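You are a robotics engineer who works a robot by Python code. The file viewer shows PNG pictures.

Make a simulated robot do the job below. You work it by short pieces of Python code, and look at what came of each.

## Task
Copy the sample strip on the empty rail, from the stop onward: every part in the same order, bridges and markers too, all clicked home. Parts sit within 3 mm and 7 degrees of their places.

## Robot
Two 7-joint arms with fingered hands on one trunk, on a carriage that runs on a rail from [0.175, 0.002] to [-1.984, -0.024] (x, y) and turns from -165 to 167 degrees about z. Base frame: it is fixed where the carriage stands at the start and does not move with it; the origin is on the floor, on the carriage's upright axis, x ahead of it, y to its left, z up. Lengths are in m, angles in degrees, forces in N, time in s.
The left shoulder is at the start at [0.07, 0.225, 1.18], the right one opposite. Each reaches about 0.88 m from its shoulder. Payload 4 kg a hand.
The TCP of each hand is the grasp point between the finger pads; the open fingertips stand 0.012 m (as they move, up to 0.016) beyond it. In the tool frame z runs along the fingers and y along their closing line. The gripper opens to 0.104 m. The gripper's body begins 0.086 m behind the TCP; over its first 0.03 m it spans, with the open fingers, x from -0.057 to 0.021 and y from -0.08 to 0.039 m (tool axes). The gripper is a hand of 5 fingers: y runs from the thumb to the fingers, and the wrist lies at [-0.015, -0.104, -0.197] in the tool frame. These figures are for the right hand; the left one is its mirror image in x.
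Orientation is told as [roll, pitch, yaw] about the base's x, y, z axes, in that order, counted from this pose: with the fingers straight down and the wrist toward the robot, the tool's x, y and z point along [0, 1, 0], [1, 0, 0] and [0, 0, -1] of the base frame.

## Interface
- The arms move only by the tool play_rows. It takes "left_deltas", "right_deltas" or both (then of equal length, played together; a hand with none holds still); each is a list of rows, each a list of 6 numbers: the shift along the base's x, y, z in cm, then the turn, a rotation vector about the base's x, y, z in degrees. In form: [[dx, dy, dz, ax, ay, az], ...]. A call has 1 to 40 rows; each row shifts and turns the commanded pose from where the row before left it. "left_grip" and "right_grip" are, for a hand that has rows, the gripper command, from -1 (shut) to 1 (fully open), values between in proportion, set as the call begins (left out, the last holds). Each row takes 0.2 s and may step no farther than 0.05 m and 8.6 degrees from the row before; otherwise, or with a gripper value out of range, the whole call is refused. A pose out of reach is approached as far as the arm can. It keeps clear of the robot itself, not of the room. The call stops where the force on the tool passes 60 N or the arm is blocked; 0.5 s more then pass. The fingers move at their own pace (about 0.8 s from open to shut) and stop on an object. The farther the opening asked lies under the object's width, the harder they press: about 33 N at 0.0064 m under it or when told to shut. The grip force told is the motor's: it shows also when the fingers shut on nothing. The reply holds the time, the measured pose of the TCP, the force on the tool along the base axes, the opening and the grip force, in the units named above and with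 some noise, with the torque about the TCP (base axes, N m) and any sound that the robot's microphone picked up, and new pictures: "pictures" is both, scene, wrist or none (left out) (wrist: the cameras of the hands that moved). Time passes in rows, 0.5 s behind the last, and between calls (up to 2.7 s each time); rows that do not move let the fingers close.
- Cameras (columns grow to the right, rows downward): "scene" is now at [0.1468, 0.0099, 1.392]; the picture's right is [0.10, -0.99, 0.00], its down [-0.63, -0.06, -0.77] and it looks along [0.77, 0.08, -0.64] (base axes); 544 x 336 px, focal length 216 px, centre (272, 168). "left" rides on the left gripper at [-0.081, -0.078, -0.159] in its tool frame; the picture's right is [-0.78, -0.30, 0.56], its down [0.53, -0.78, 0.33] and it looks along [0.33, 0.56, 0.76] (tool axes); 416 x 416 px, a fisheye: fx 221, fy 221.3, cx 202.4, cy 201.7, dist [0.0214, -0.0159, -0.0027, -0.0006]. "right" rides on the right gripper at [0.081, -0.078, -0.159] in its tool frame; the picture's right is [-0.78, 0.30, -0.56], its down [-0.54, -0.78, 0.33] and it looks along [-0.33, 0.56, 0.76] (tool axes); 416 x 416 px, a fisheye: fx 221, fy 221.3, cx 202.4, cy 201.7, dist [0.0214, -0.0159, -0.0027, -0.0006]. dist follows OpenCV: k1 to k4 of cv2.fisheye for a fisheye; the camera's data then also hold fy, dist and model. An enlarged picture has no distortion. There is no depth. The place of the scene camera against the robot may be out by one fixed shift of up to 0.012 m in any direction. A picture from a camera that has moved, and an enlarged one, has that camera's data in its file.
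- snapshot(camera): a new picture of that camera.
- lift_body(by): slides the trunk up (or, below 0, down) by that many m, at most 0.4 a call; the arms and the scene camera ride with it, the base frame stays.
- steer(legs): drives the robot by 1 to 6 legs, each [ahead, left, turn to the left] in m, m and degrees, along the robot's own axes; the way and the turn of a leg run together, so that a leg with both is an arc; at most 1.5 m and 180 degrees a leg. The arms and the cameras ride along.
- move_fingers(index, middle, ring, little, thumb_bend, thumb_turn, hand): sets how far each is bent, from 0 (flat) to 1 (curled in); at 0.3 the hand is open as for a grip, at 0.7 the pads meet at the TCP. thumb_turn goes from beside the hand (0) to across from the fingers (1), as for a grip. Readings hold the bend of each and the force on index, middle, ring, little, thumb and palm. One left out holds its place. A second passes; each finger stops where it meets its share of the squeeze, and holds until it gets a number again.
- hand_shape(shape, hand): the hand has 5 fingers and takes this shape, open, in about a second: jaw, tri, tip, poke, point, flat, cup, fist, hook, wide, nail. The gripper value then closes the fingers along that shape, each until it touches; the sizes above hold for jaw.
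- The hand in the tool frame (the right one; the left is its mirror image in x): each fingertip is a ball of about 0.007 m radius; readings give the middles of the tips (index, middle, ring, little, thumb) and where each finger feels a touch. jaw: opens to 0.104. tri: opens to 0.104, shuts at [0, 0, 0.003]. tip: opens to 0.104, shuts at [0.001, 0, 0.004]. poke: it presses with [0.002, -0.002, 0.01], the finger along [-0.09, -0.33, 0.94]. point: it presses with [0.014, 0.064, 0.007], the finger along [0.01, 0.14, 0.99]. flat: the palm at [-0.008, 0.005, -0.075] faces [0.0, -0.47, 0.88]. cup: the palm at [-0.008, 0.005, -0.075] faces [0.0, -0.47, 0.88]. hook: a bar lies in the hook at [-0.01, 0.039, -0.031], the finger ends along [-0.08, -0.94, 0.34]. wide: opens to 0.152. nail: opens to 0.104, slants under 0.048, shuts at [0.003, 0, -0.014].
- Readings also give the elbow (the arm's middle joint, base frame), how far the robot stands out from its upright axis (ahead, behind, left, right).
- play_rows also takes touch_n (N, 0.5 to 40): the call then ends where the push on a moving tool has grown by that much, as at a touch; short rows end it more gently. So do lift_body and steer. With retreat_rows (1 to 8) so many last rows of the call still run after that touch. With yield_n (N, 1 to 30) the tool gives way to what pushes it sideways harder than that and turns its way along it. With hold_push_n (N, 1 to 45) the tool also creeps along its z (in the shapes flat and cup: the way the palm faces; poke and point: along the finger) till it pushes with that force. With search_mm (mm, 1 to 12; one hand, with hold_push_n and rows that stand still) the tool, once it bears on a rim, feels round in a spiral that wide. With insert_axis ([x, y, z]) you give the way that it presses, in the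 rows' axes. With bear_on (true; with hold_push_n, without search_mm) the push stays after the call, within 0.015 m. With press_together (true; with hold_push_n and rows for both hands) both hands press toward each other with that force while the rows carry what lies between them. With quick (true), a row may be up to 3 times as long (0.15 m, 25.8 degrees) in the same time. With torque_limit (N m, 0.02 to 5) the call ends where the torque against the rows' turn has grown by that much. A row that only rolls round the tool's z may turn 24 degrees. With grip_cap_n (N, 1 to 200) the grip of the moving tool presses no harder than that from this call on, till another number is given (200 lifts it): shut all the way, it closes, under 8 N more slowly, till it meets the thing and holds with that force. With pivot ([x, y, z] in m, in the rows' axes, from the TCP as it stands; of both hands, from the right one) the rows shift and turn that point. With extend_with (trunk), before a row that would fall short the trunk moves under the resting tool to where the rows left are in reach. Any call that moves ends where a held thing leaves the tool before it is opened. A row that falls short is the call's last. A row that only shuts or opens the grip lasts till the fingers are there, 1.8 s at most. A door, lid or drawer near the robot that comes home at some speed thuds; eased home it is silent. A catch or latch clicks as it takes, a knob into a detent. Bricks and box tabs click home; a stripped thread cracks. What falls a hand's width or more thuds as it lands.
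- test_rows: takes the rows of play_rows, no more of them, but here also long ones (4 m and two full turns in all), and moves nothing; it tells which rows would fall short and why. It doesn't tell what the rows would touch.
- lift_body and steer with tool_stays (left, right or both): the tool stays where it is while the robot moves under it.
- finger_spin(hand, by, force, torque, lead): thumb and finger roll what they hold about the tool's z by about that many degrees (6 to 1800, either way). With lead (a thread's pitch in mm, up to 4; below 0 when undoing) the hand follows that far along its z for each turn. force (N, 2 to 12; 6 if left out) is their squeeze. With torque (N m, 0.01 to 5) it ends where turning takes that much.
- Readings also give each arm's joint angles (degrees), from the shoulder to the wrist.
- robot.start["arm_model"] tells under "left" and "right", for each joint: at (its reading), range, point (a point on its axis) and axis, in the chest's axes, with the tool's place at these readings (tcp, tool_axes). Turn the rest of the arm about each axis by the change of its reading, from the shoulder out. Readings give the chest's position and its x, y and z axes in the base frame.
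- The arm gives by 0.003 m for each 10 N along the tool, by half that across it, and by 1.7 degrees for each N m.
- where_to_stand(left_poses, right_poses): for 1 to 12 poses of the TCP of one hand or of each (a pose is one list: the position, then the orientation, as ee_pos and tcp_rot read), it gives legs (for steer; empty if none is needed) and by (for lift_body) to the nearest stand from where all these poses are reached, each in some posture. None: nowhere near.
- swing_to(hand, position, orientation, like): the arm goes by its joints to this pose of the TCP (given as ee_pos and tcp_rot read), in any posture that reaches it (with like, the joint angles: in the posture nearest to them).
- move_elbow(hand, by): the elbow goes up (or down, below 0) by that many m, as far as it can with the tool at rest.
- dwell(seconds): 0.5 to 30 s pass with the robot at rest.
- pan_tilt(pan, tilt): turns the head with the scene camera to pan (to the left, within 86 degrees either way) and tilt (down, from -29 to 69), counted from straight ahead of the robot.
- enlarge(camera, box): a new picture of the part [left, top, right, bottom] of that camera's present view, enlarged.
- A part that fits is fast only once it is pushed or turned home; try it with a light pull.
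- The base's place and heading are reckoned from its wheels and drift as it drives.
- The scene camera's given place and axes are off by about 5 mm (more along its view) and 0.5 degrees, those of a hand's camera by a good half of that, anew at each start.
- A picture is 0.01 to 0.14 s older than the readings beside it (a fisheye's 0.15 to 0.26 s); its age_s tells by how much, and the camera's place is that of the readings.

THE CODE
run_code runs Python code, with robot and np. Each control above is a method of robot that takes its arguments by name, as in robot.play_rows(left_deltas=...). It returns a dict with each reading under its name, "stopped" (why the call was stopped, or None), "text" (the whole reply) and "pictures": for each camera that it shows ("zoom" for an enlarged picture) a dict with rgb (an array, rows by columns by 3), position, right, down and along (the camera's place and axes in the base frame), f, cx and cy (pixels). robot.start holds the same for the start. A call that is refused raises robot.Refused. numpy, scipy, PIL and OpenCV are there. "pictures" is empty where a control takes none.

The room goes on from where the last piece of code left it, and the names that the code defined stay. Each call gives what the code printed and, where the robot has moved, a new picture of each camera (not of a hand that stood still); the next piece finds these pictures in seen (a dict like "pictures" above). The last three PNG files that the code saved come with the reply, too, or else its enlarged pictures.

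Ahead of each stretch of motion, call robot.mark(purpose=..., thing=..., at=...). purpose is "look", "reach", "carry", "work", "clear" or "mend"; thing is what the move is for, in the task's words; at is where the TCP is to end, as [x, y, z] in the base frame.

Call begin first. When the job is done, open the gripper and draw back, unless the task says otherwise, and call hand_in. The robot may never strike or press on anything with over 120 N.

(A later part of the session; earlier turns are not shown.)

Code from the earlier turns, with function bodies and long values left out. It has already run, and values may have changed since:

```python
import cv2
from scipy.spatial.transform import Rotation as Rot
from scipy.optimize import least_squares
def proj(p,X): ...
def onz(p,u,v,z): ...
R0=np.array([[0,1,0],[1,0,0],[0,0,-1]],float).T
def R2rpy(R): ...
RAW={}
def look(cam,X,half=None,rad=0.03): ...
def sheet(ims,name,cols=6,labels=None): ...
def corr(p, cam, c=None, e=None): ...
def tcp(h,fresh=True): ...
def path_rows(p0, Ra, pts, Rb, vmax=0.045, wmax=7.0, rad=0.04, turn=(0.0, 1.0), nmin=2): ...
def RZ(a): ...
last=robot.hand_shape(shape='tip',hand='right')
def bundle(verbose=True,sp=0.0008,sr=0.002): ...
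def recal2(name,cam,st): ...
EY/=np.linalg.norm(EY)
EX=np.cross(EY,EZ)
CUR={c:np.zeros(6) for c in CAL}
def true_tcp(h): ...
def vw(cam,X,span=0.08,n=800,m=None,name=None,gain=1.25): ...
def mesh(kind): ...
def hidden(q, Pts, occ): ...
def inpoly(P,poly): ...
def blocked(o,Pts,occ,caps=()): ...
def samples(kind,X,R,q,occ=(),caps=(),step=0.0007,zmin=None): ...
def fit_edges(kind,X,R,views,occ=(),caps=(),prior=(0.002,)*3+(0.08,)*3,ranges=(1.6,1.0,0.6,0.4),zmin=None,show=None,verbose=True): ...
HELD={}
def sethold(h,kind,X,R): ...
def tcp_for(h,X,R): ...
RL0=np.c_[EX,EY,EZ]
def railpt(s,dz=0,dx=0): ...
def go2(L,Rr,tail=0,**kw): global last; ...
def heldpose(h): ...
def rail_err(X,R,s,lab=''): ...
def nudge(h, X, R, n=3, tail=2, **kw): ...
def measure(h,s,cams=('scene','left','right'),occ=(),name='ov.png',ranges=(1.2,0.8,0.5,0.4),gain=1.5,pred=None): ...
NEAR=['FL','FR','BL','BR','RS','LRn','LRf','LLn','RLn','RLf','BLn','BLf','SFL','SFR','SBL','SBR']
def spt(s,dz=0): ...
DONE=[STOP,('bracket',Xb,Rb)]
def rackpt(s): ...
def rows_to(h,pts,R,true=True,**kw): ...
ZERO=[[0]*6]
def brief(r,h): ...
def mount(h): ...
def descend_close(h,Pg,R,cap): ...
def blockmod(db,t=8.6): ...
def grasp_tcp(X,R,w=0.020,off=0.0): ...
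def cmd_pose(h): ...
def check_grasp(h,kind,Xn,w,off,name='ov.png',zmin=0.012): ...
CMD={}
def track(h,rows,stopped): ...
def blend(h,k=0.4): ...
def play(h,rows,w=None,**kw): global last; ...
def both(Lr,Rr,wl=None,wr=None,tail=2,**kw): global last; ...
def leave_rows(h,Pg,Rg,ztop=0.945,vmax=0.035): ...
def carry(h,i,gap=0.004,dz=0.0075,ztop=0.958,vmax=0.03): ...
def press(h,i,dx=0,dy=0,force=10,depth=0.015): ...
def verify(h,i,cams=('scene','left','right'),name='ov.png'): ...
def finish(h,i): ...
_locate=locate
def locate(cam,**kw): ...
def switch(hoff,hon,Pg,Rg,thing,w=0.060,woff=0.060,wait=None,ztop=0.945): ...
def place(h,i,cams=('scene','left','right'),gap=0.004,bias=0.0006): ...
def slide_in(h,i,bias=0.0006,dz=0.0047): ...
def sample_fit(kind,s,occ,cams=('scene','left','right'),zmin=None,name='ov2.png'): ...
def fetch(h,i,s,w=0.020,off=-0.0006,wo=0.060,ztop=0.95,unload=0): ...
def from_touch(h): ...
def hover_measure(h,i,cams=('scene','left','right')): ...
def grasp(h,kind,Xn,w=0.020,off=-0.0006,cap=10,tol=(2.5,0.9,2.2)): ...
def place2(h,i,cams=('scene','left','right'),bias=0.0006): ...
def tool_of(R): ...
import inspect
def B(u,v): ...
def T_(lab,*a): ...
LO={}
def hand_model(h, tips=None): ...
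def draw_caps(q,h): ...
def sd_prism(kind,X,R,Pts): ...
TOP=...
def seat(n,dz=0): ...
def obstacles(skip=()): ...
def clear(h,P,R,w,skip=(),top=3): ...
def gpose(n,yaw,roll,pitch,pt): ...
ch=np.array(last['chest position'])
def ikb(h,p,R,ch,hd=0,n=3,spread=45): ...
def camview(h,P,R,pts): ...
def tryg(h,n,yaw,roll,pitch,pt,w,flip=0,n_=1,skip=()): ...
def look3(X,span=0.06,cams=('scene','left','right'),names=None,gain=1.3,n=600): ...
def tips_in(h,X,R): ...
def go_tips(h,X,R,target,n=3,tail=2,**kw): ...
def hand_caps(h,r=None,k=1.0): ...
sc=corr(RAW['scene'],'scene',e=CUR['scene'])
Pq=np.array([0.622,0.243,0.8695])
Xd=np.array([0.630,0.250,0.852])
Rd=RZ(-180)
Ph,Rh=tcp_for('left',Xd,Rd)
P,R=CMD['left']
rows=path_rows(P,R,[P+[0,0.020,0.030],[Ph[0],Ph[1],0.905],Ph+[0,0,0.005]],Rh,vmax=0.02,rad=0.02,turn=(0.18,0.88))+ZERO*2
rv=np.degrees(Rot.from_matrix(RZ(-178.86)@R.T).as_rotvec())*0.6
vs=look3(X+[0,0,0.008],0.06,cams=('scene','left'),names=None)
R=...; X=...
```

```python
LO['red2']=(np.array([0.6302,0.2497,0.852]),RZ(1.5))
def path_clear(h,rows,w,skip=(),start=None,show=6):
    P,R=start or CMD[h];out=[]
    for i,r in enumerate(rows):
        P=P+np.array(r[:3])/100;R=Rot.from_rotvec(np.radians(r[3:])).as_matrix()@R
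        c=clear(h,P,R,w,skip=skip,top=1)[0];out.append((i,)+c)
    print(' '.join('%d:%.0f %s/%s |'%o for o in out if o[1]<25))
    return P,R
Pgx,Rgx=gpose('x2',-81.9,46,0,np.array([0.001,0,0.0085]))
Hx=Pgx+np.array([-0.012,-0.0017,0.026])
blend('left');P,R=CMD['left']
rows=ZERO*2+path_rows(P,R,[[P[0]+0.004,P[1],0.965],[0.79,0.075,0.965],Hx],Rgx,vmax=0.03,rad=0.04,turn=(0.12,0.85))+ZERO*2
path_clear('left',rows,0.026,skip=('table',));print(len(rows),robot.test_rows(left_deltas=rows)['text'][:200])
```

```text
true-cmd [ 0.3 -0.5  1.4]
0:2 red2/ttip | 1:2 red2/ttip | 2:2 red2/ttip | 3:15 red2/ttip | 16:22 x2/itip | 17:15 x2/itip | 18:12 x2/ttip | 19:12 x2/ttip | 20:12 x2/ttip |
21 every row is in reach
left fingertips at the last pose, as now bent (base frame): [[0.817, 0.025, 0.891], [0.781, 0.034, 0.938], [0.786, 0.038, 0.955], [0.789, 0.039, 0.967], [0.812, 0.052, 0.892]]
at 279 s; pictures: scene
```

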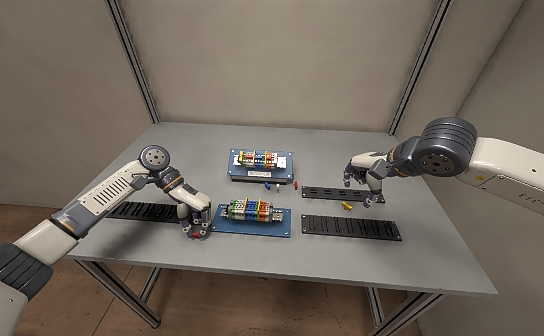

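```python
robot.mark(purpose='reach',thing='X2 marker',at=list(map(float,Pgx)))
play('left',rows,w=0.026)
X,R=LO['x2'];vs=look3(X+[-0.004,0,0.006],0.07,names=None)
X,R,ims=fit_edges('marker',X,R,vs,caps=hand_caps('left'),prior=(0.0005,0.001,0.001,0.02,0.003,0.003),ranges=(1.0,0.6,0.4))
print(X,R);print('err',np.round((true_tcp('left')[0]-Hx)*1000,1));tips_in('left',X,R)
q=vw('scene',LO['red2'][0]+[0,0,0.008],0.06,600);X2_,R2_,im2=fit_edges('br2',*LO['red2'],[q],prior=(0.002,0.002,0.0003,0.003,0.003,0.1));print(X2_,R2rpy(tool_of(R2_)))
sheet(ims+im2,'ov.png',2)
```

```text
left t 283.8 tcp [0.8126 0.0345 0.8938] rpy [ 46.09   0.36 -81.87] F [-0.6, -0.8, 0.1] open 0.0249 gf 0.1 ff 0.0 0.1 touch []
edges 383 inl 0.91 shift [-0.07 -0.3   0.13] [-0.27 -0.02 -0.  ]
[0.8364 0.0396 0.865 ] [[-0.005  -0.1365 -0.9906]
 [ 0.0005  0.9906 -0.1365]
 [ 1.     -0.0012 -0.0049]]
err [-0.8 -2.4 -0.9]
tips in part frame [ 25.7 -22.9  20.9] [27.2 17.2 22.4]
edges 156 inl 0.96 shift [-0.6  -0.25 -0.03] [ 0.01 -0.02  1.49]
[0.6296 0.2494 0.852 ] [ 0.0048 -0.0167  2.9886]
at 284 s; pictures: scene, left, ov.png
```

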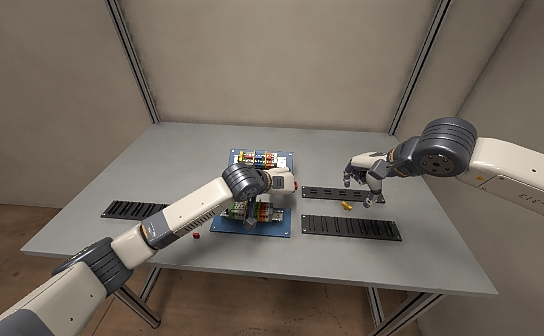

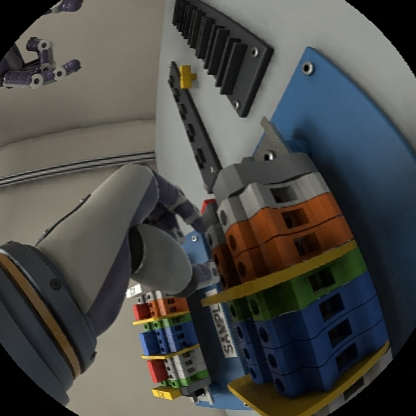

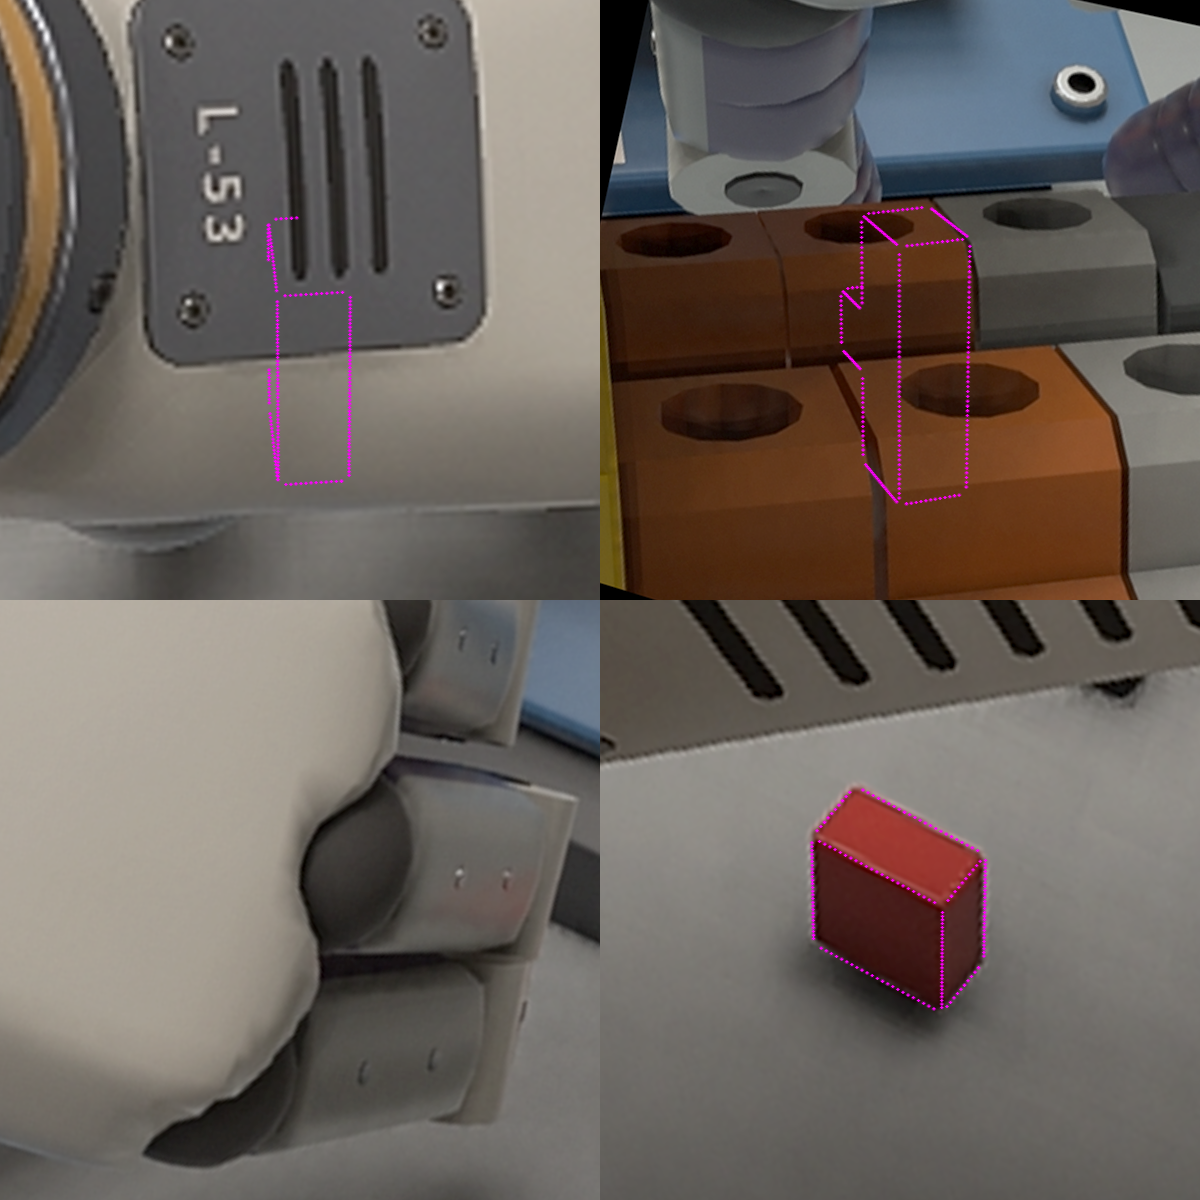

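```python
LO['red2']=(X2_,RZ(2.99))
X,R=LO['x2'];print(CUR['left']*1000)
t=tips_in('left',X,R);d=R@(np.array([1.0,0.3,8.4])-(t[0]+t[1])/2)/10;print(d)
dy=R[:,1]*(d@R[:,1]);dr=d-dy
rows=[list(dr*a+dy*b)+[0,0,0] for a,b in ((0.15,0.5),(0.27,0.5),(0.28,0),(0.2,0),(0.1,0))]
path_clear('left',rows,0.019,skip=('table',),start=true_tcp('left'))
play('left',rows+ZERO*2,w=0.019,touch_n=3)
for c in ('left','right'): locate(c,names=None)
print(CUR['left']*1000);t=tips_in('left',X,R)
vs=[vw(c,X+[-0.004,0,0.0],0.07,600,gain=1.3) for c in ('scene','left','right')]
sheet([v['rgb'] for v in vs],'ov.png',3)
```

```text
[ 0.3712 -0.5442 -0.1888 -2.8017  0.0955 -3.5548]
tips in part frame [ 25.7 -23.1  21.1] [27.1 17.  22.4]
[ 1.2889  0.5221 -2.5324]
0:6 x2/ttip | 1:4 x2/ttip | 2:4 x2/ttip | 3:4 x2/ttip | 4:4 x2/ttip |
left t 285.6 tcp [0.8266 0.0417 0.871 ] rpy [ 46.15   0.31 -81.88] F [0.3, 0.2, -0.2] open 0.019 gf 0.1 ff 0.0 0.1 touch []
left located ['FR'] [-1.6 -0.7  0.6] [-0.01  0.01 -0.01] res max 0.01
[-1.5999 -0.7401  0.5848 -0.15    0.1135 -0.2102]
tips in part frame [  3.  -13.4   8.2] [ 4.9 20.7  9. ]
at 286 s; pictures: scene, left, ov.png
```

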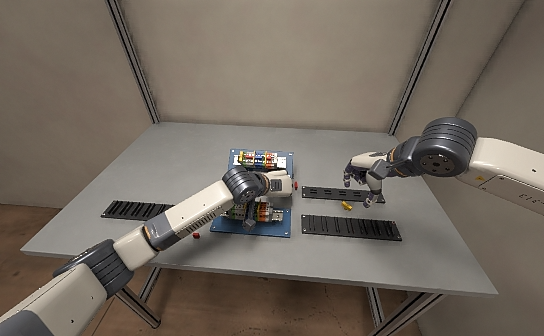

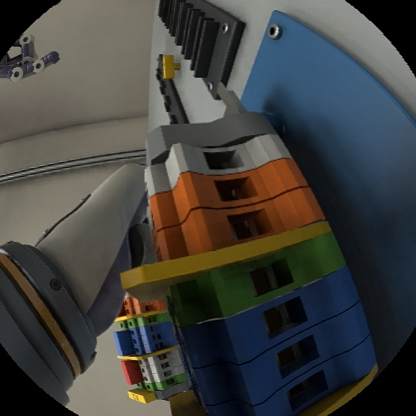

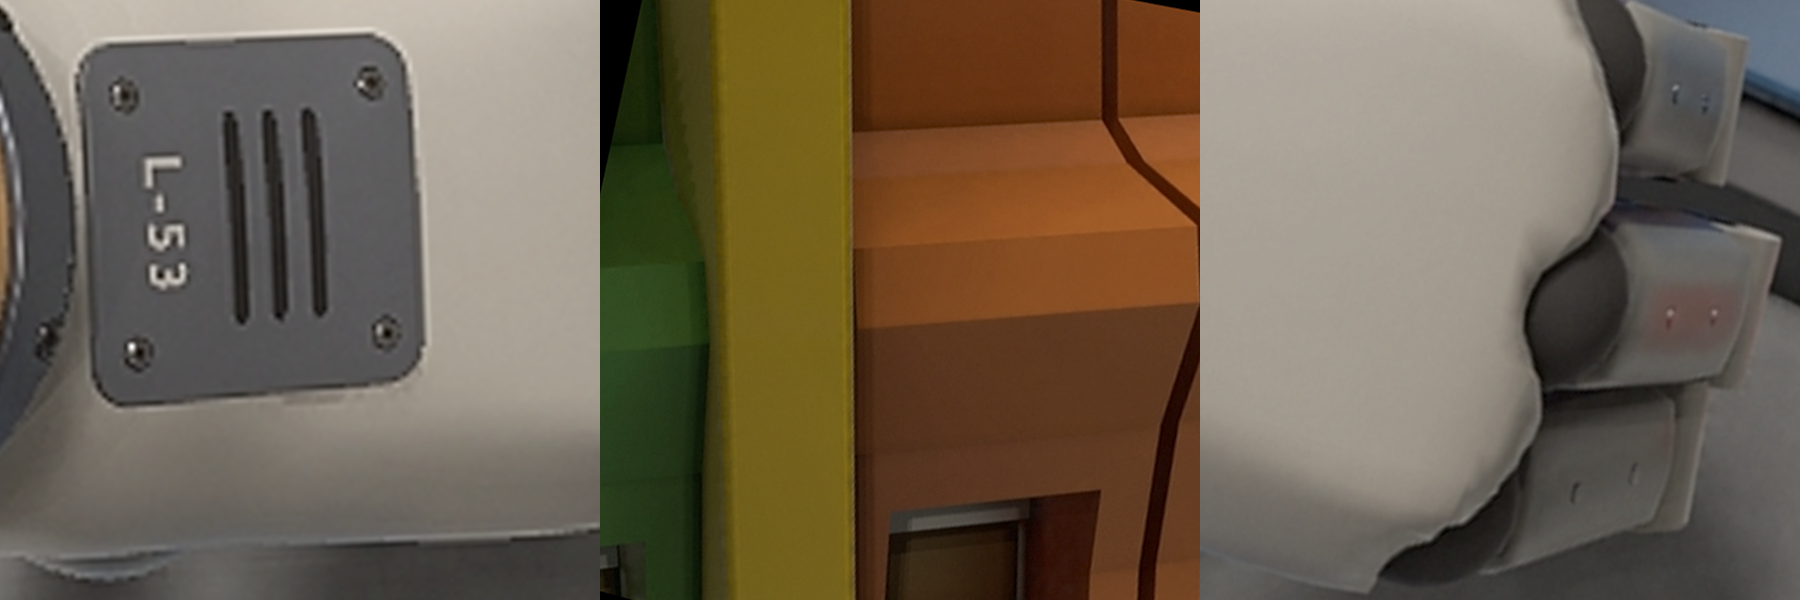

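```python
print(last['left_ee_pos'],last['left_tcp_rot'])
for k in range(3): print(tcp('left')[0])
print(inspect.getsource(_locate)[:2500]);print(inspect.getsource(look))
ims=[]
for i in (11,12,14,15):
    k,Xp,Rp=DONE[i];q=vw('left',Xp+[-0.02,0,0.02],0.05,500,gain=1.4)
    Xf,Rf,im=fit_edges(k,Xp,Rp,[q],occ=[d for j,d in enumerate(DONE) if j!=i and j>7],prior=(0.002,)*3+(0.002,)*3,ranges=(1.5,1.0,0.6,0.3));ims+=im
sheet(ims,'ov.png',4)
```

```text
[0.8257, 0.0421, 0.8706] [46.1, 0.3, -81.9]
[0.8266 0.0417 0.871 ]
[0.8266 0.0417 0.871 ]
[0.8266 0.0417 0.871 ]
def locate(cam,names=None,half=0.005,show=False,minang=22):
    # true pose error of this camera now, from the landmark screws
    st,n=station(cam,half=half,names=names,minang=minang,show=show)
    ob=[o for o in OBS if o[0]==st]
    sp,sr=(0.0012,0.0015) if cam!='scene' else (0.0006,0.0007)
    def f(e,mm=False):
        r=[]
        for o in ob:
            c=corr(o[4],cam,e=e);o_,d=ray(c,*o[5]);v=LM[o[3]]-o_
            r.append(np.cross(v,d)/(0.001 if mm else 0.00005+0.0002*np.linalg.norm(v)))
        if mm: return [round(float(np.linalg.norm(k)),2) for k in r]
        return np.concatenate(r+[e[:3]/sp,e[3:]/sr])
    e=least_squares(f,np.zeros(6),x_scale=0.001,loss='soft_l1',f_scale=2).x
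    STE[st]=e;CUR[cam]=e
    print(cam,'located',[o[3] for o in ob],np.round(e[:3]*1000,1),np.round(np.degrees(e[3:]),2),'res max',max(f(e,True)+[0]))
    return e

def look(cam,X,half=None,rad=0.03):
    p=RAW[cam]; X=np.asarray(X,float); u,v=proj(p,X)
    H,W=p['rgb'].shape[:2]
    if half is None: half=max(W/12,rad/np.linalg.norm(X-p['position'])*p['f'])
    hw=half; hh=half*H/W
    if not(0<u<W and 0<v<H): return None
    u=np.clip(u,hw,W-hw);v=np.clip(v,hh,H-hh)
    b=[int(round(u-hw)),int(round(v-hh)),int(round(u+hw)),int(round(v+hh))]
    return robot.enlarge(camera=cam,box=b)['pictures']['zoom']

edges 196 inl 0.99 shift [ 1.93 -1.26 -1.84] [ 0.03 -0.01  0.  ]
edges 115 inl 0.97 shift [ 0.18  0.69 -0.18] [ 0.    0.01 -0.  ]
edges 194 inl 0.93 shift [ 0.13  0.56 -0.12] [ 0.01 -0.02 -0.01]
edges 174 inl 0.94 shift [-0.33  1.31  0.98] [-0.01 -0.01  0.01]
at 286 s; pictures: ov.png
```

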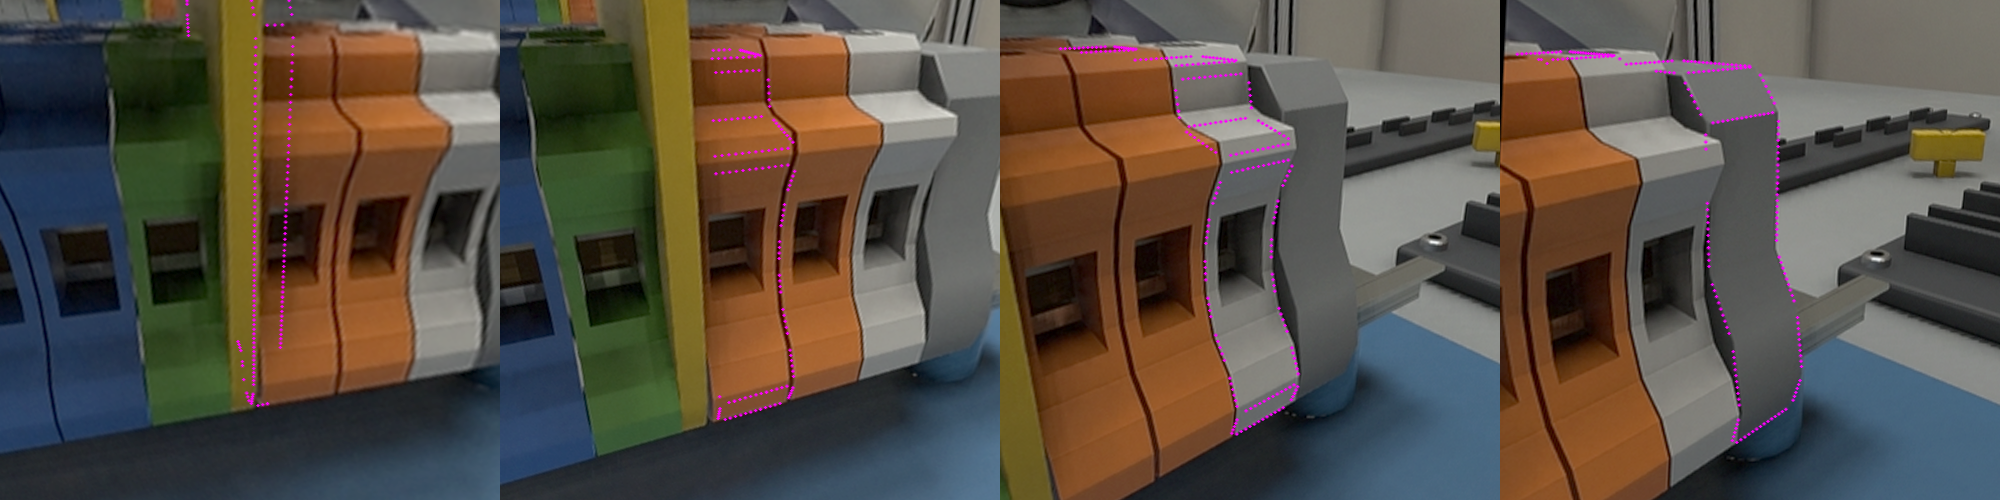

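```python
def locate_strip(cam,idx,e0=None,ranges=(1.5,0.9,0.5,0.3),show=None,span=0.05,off=(-0.015,0,0.02),extra=()):
    # camera shift from the edges of mounted parts
    sh=np.zeros(3) if e0 is None else np.array(e0);Q=[]
    parts=[DONE[i] for i in idx]
    for k,Xp,Rp in parts:
        q=vw(cam,Xp+np.array(off),span,500,gain=1.4);px=np.linalg.norm(Xp+np.array(off)-q['position'])/q['f'];g=cv2.GaussianBlur(np.log(q['rgb'].astype(np.float32)+20),(0,0),0.00012/px)
        M,D=samples(k,Xp,Rp,q,[d for d in DONE if d[1] is not Xp],list(extra));Q.append((q,px,g,Xp+M@Rp.T,D@Rp.T))
    for rg in ranges:
        data=[]
        for q,px,g,W,D in Q:
            if len(W)<3: continue
            u=proj(q,W+sh);tn=proj(q,W+sh+D*1e-4)-u;tn/=np.linalg.norm(tn,axis=1)[:,None];nn=np.c_[-tn[:,1],tn[:,0]]
            s=np.arange(-rg*1e-3/px,rg*1e-3/px+0.01,0.5);S=(u[:,None]+nn[:,None]*s[None,:,None]-0.5).astype(np.float32)
            pr=cv2.remap(g,S[...,0],S[...,1],cv2.INTER_LINEAR,borderMode=cv2.BORDER_REPLICATE);gr=np.linalg.norm(np.gradient(pr,axis=1),axis=2)/(0.5*px*1000)
            sc=np.sqrt(gr)*np.exp(-0.5*(s*px/(rg*1e-3*0.9))**2);pk=np.zeros(gr.shape,bool);pk[:,1:-1]=(gr[:,1:-1]>=gr[:,:-2])&(gr[:,1:-1]>gr[:,2:])
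            k=np.argmax(sc*pk,1);ii=np.arange(len(k));w=np.clip((gr[ii,k]-0.05)/0.25,0,1)*pk[ii,k]*(u>5).all(1)*(u<495).all(1)
            data.append((q,W,u+nn*s[k][:,None],nn,np.sqrt(w)*px/0.00015))
        f=lambda x:np.concatenate([((proj(q,W+x)-t)*nn).sum(1)*w for q,W,t,nn,w in data]+[3*x/0.002])
        sh=least_squares(f,sh,x_scale=0.001,loss='cauchy',f_scale=max(1,rg*1.5)).x
    ims=[]
    for q,px,g,W,D in Q:
        im=q['rgb'].copy()
        for u in proj(q,W+sh): cv2.circle(im,tuple(np.round((u-0.5)*8).astype(int)),8,(255,0,255),-1,cv2.LINE_AA,3)
        ims.append(im)
    if show: sheet(ims,show,4)
    print('parts appear shifted by',np.round(sh*1000,2));return sh
sh=locate_strip('left',(8,9,10,11,12,13,14,15),e0=(0,0.0012,0),show='ov.png')
```

```text
parts appear shifted by [-0.55  1.45  1.12]
at 286 s; pictures: ov.png
```

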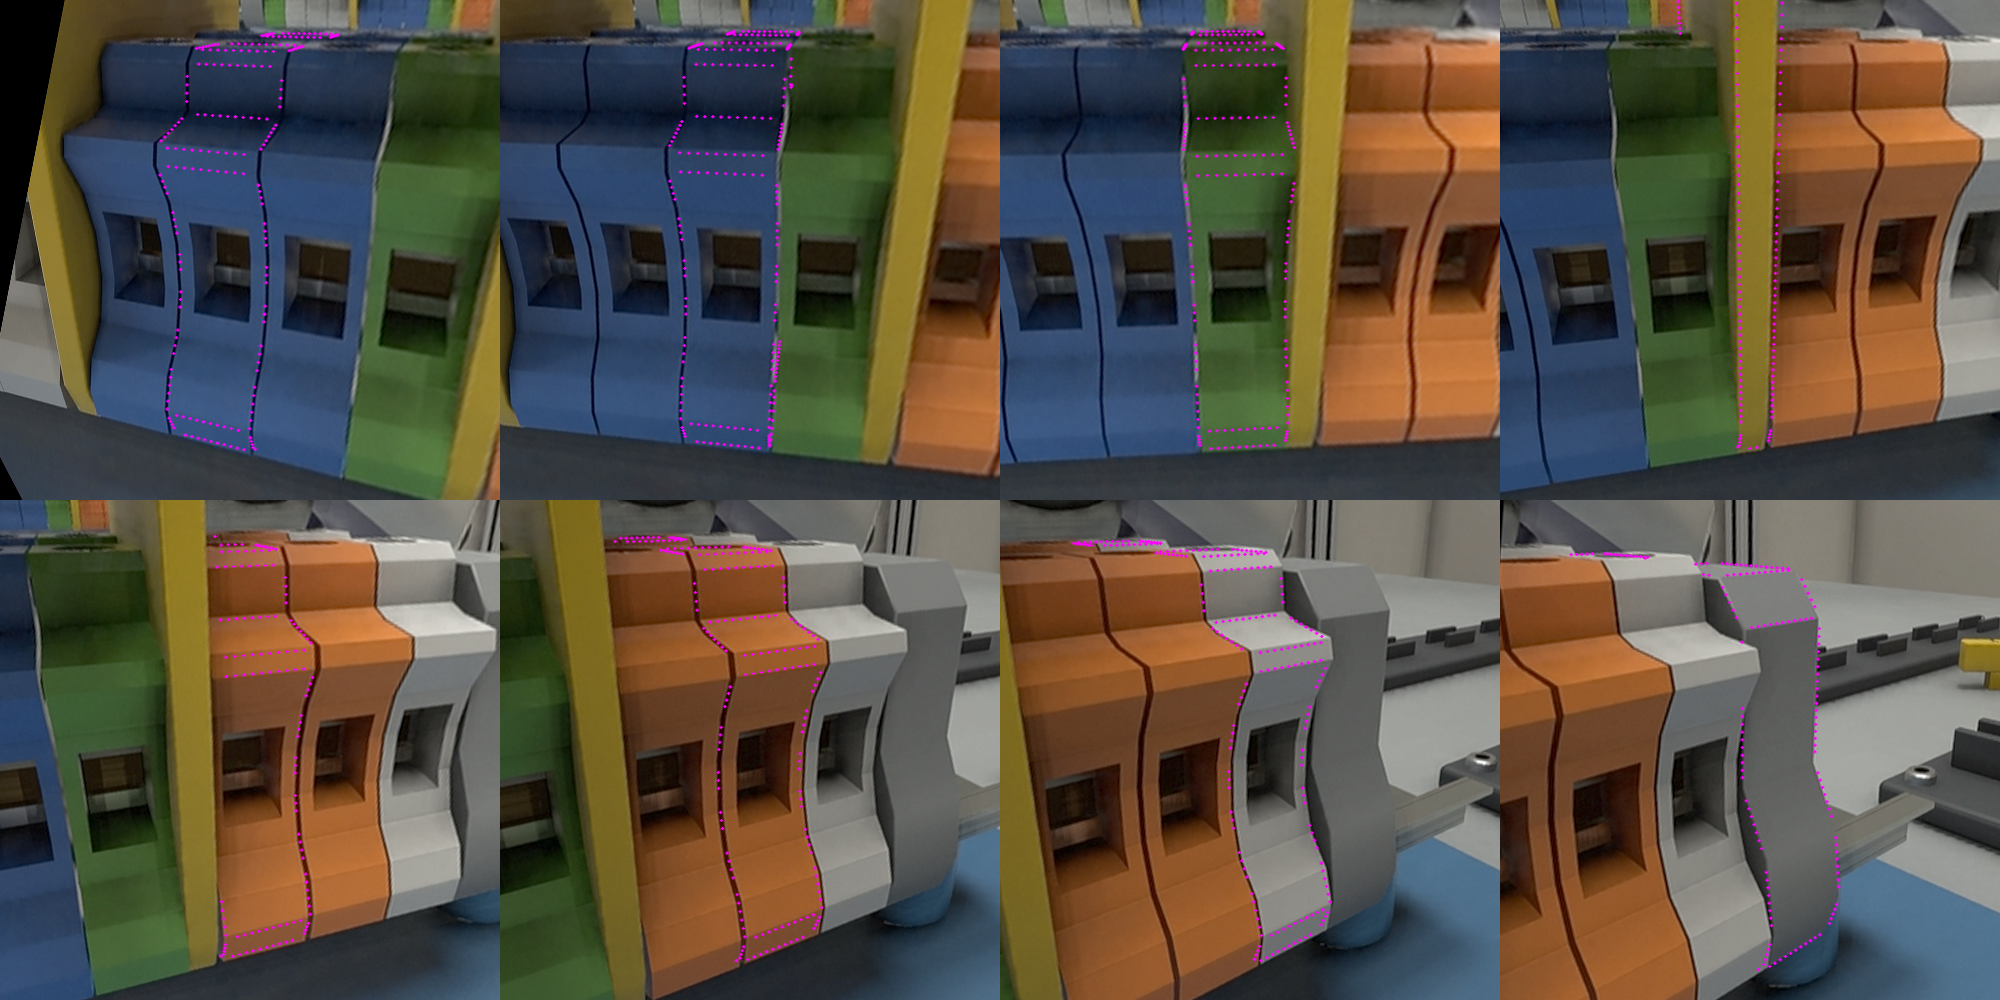

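```python
CUR['left'][:3]-=sh
X,R=LO['x2'];t=tips_in('left',X,R);Pt,Rt=true_tcp('left')
d=R@(np.array([1.2,-0.6,8.4])-(t[0]+t[1])/2)/10;print(d)
play('left',[list(d/2)+[0,0,0]]*2)
play('left',ZERO*3,w=0.0,grip_cap_n=10)
locate('left',names=None);sh=locate_strip('left',(8,9,10,11,12,13,14,15),e0=(0,0.0006,0));CUR['left'][:3]-=sh
t=tips_in('left',X,R);sethold('left','marker',X,R);from_touch('left');print(HELD['left'][1],last['left_fingertips'])
```

```text
tips in part frame [  1.8 -14.9   7.8] [ 3.8 19.2  8.6]
[ 0.0231 -0.2733 -0.1631]
left t 286.3 tcp [0.8253 0.0386 0.8696] rpy [ 46.04   0.38 -81.87] F [-0.2, 0.0, -0.6] open 0.019 gf 0.1 ff 0.1 0.0 touch []
left t 287.8 tcp [0.8252 0.0386 0.8697] rpy [ 46.06   0.37 -81.88] F [0.4, -0.5, 0.4] open 0.0054 gf 9.8 ff 9.2 9.1 touch [[-0.0014, 0.0041, 0.0042], [-0.0003, -0.0053, 0.0031]]
left located ['FR', 'RLn'] [ 0.1 -0.9 -0.9] [ 0.02  0.01 -0.04] res max 0.05
parts appear shifted by [-0.3   0.75  0.95]
tips in part frame [-2.  -9.9 10.4] [ 1.4  8.1 10.4]
in hand [ 5.82 -1.46 10.01] [-34.71  34.49 -85.55]
[ 0.0058 -0.0008  0.01  ] [[-0.0028, 0.0085, 0.0039], [0.0093, -0.0049, -0.0539], [0.0251, -0.0065, -0.0611], [0.0361, -0.0071, -0.0673], [-0.0005, -0.0096, 0.0016]]
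at 288 s; pictures: scene, left, 4745_zoom.png, 4746_zoom.png, 4747_zoom.png
```

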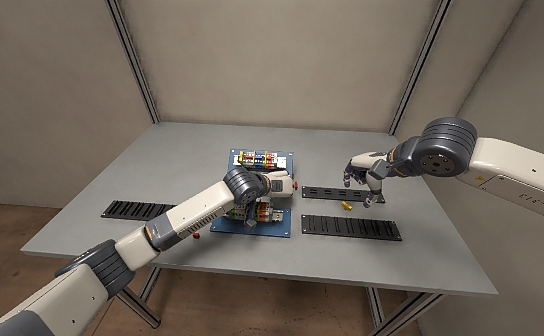

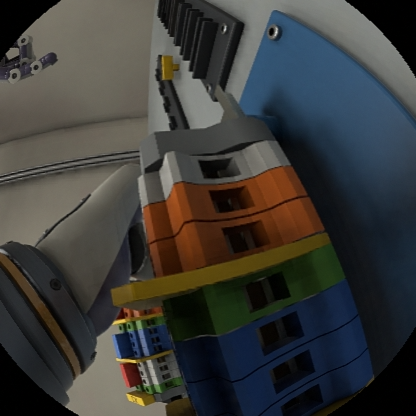

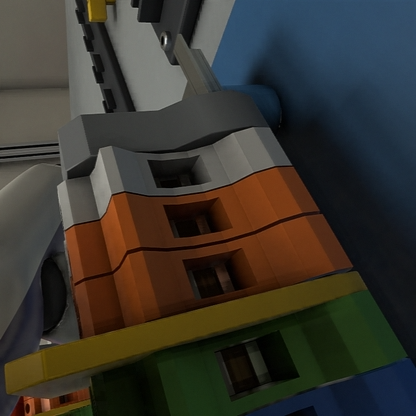

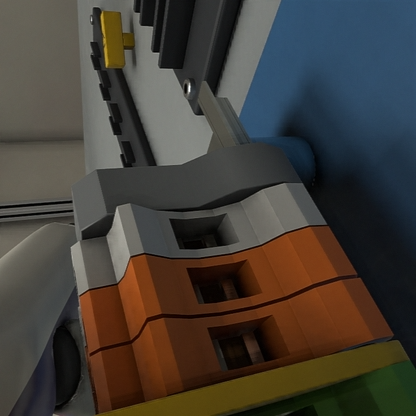

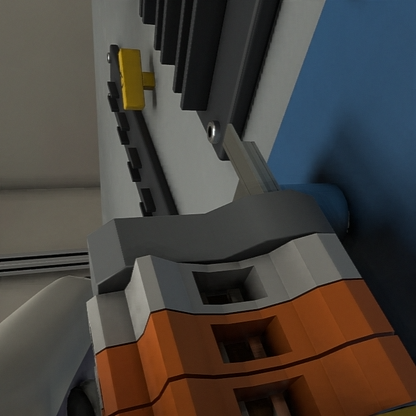

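```python
del LO['x2']
Ph,Rh=tcp_for('left',seat('x2',0.014),RL0);CMD['left']=true_tcp('left');P,R=CMD['left'];print(Ph,R2rpy(Rh))
rows=path_rows(P,R,[P+[-0.004,0,0.045],[0.79,0.043,0.972],[Ph[0]+0.004,Ph[1],0.972],Ph],Rh,vmax=0.022,rad=0.03,turn=(0.15,0.9))+ZERO*2
path_clear('left',rows,0.008,skip=('table',));print(len(rows),robot.test_rows(left_deltas=rows)['text'][:300])
```

```text
[0.7073 0.0492 0.9425] [-44.2064  -0.0417 -89.8168]
0:11 blue/ttip | 1:13 blue/ttip | 2:19 blue/ttip | 17:22 w_block14/ttip | 18:16 w_block14/ttip | 19:14 w_block14/ttip | 20:14 w_block14/ttip | 21:14 w_block14/ttip |
22 every row is in reach
left fingertips at the last pose, as now bent (base frame): [[0.704, 0.043, 0.941], [0.751, 0.055, 0.975], [0.768, 0.058, 0.969], [0.78, 0.058, 0.966], [0.706, 0.061, 0.941]]
at 288 s; pictures: scene
```

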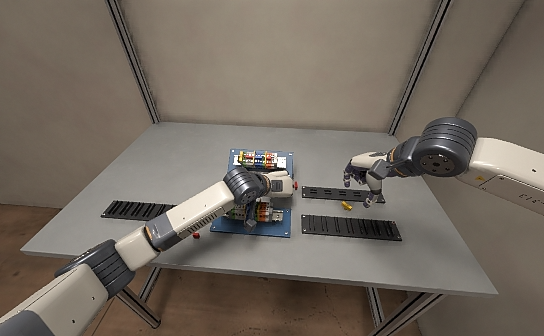

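```python
robot.mark(purpose='carry',thing='X2 marker',at=list(map(float,tcp_for('left',seat('x2'),RL0)[0])))
play('left',rows)
def seat_err(n,X,R,lab=''):
    d=RL0.T@(X-seat(n))*1000;a=np.degrees(Rot.from_matrix(RL0.T@R).as_rotvec());print(lab,n,'vs seat: x %.2f y %.2f z %.2f mm; rot'%tuple(d),np.round(a,2));return d,a
def top_measure(h,n,prior=(0.0015,)*3+(0.08,)*3,ranges=(1.8,1.2,0.8,0.5,0.4),cams=('scene','left','right'),pred=None,span=0.06,keep=True,gain=1.3):
    for c in cams: locate(c,names=NEAR if c!='scene' else None)
    from_touch(h);k,X,R=heldpose(h)
    if pred is not None: X,R=pred
    seat_err(n,X,R,'pred')
    vs=[vw(c,X+[0,0,0.003],span,600,gain=gain) for c in cams];s=TOP[n][1]/1000
    occ=[d for d in DONE if abs((d[1]-railpt(0))@EY-s)<0.045]
    X,R,ims=fit_edges(k,X,R,vs,occ=occ,caps=hand_caps(h),prior=prior,ranges=ranges);sheet(ims,'ov.png',3)
    if keep: sethold(h,k,X,R)
    return (X,R)+seat_err(n,X,R,'fit')
X,R,d,a=top_measure('left','x2');print(last['left_joint angles'])
```

```text
left t 292.4 tcp [0.7056 0.0483 0.9419] rpy [-44.27   0.07 -89.8 ] F [0.2, -0.2, 0.1] open 0.0034 gf 10.0 ff 9.3 9.3 touch [[-0.0015, 0.004, 0.0036], [-0.0006, -0.0054, 0.0027]]
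left located ['FL', 'RLn'] [ 2.   0.4 -0.2] [ 0.04 -0.03  0.12] res max 0.05
pred x2 vs seat: x 0.56 y -0.39 z 13.14 mm; rot [0.16 0.03 0.14]
edges 460 inl 0.87 shift [-1.34 -0.66 -0.6 ] [ 1.5   0.03 -5.31]
in hand [ 5.29 -0.23 11.38] [-31.59  36.76 -81.13]
fit x2 vs seat: x -0.77 y -1.06 z 12.53 mm; rot [ 1.66  0.07 -5.17]
[70.3, 12.0, -61.8, 42.8, 113.7, -104.3, -40.5]
at 292 s; pictures: scene, left, ov.png
```

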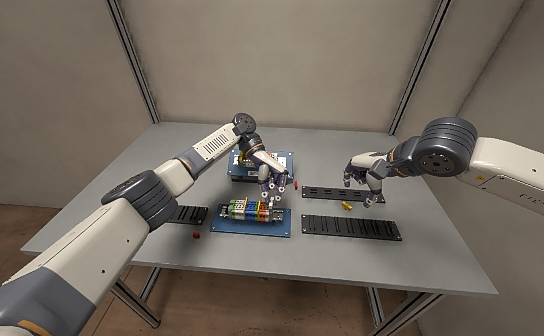

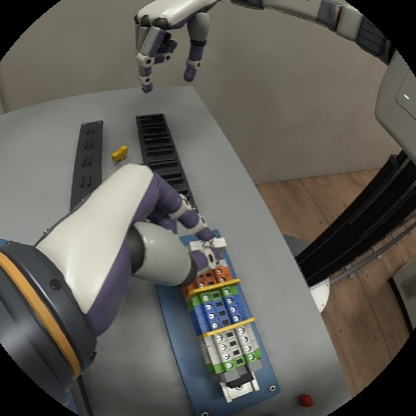

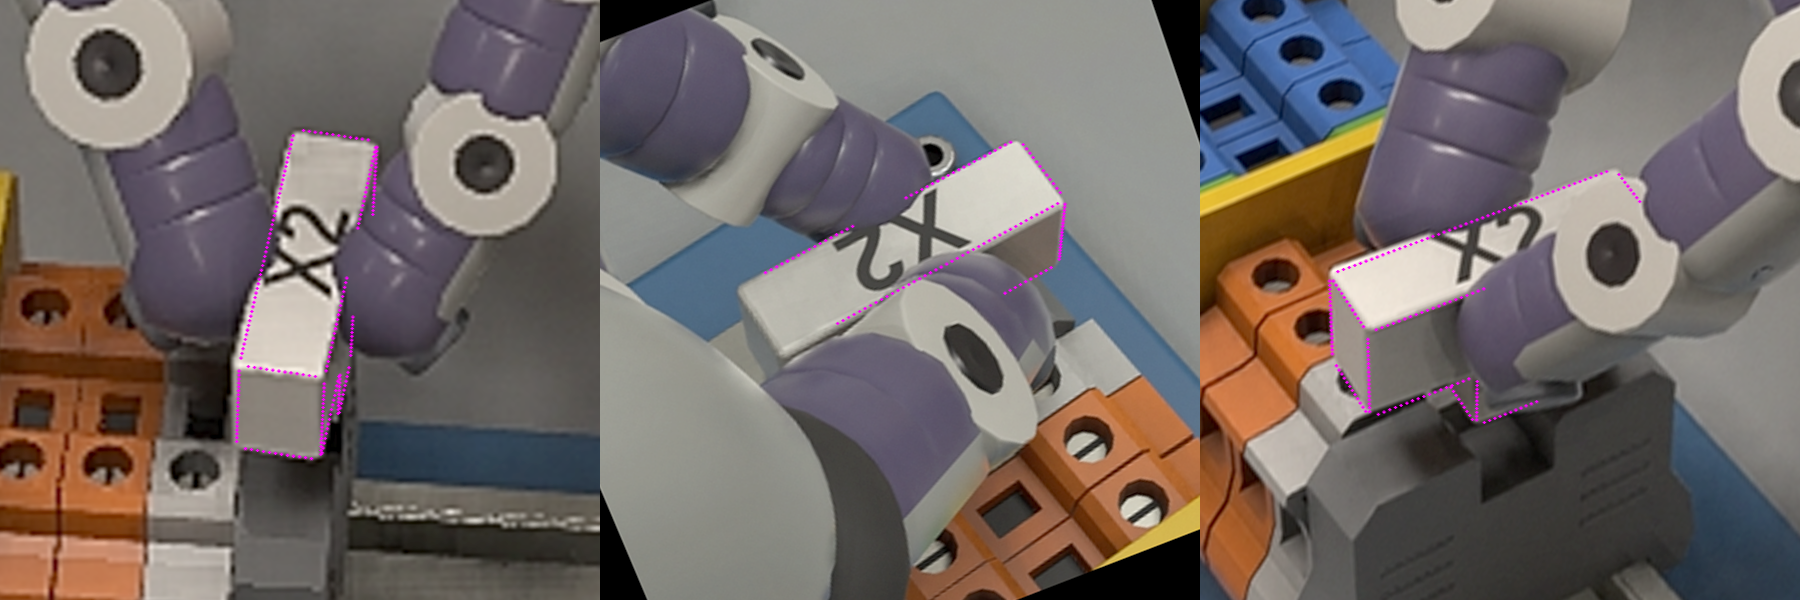

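```python
def align(h,n,dz,bias=(0,0),gain=(0.9,0.9,1.0),w=(0.35,0.45,0.2),tail=2,**kw):
    k,X,R=heldpose(h);Pt,Rt=true_tcp(h)
    rv=Rot.from_matrix(RL0@R.T).as_rotvec()*np.array(gain);Rn=Rot.from_rotvec(rv).as_matrix()@Rt
    d=(seat(n,dz)+EX*bias[0]+EY*bias[1]-Rn@HELD[h][1]-Pt)*100;rv=np.degrees(rv);print('align',np.round(d*10,2),np.round(rv,2))
    rows=[[*(d*a),*(rv*a)] for a in w]+ZERO*tail
    t=robot.test_rows(**{h+'_deltas':[list(map(float,r)) for r in rows]})['text'];assert t.startswith('every'),t
    play(h,rows,**kw)
align('left','x2',0.0095,bias=(0,-0.0002))
X,R,d,a=top_measure('left','x2',prior=(0.0015,)*3+(0.04,)*3,ranges=(1.4,1.0,0.6,0.4));print(last['left_joint angles'])
```

```text
align [ 0.74  1.55 -3.03] [-1.49 -0.08  5.17]
left t 293.5 tcp [0.7086 0.0511 0.9382] rpy [-44.16  -1.48 -84.28] F [-0.1, -0.1, 0.3] open 0.0034 gf 9.7 ff 9.3 9.3 touch [[-0.001, 0.0037, 0.0041], [-0.0011, -0.0049, 0.0036]]
pred x2 vs seat: x 0.96 y 1.37 z 9.71 mm; rot [-0.03 -0.09 -0.13]
edges 457 inl 0.89 shift [ 0.27 -0.3  -0.06] [ 1.96  0.19 -0.3 ]
in hand [ 5.51 -0.48 11.25] [-30.    38.24 -81.59]
fit x2 vs seat: x 1.23 y 1.07 z 9.65 mm; rot [ 1.93  0.09 -0.43]
[67.8, 15.7, -59.7, 48.1, 114.4, -99.6, -36.8]
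at 294 s; pictures: scene, left, ov.png
```

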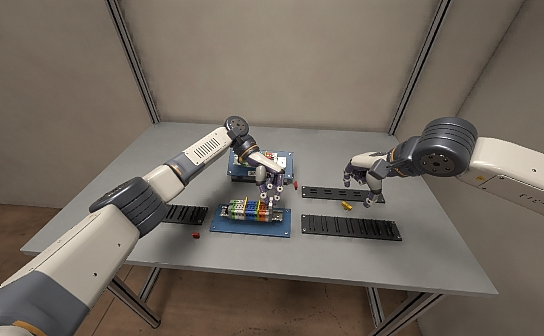

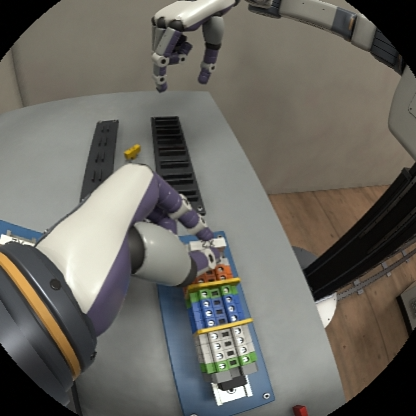

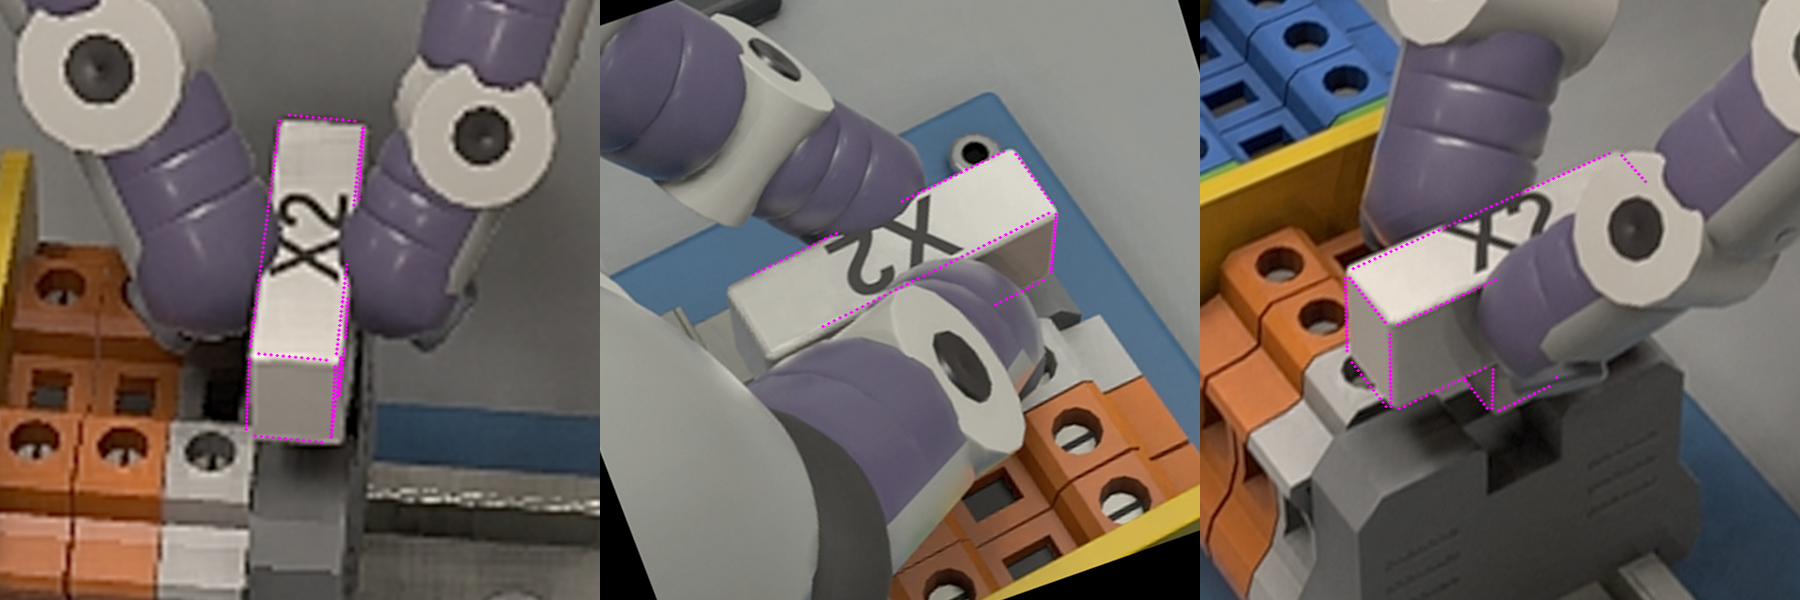

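```python
def press_top(h,n,dx,dy,depth,force=8,step=0.12):
    robot.mark(purpose='work',thing={'x1':'X1 marker','x2':'X2 marker','red3':'red 3-pole bridge','blue':'blue 3-pole bridge','red2':'red 2-pole bridge'}[n]+', pressed home',at=list(map(float,tcp_for(h,seat(n),RL0)[0])))
    rows=[[dx/20,dy/20,-0.04,0,0,0]]*2+[[0,0,-step,0,0,0]]*int(round(depth*100/step))
    play(h,rows,touch_n=force);return 'snap' in last['text'] or 'click' in last['text']
ok=press_top('left','x2',-1.0,-0.9,0.012)
X,R,d,a=top_measure('left','x2',prior=(0.0015,)*3+(0.04,)*3,ranges=(1.4,1.0,0.6,0.4))
```

```text
left t 296.2 tcp [0.708  0.0507 0.9293] rpy [-44.09  -1.65 -84.22] F [-0.2, 0.5, 5.3] open 0.0056 gf 10.2 ff 10.2 10.2 touch [[-0.0021, 0.0045, 0.0044], [-0.0018, -0.0045, 0.0029]]
   >> heard: snap
pred x2 vs seat: x 0.19 y -0.70 z -1.01 mm; rot [1.87 0.03 0.05]
edges 419 inl 0.91 shift [-0.18  0.47  1.11] [-0.94 -0.48  2.93]
in hand [ 4.62 -0.62 10.53] [-32.18  37.31 -83.88]
fit x2 vs seat: x 0.02 y -0.27 z 0.12 mm; rot [ 0.93 -0.49  2.97]
at 296 s; pictures: scene, left, ov.png
```

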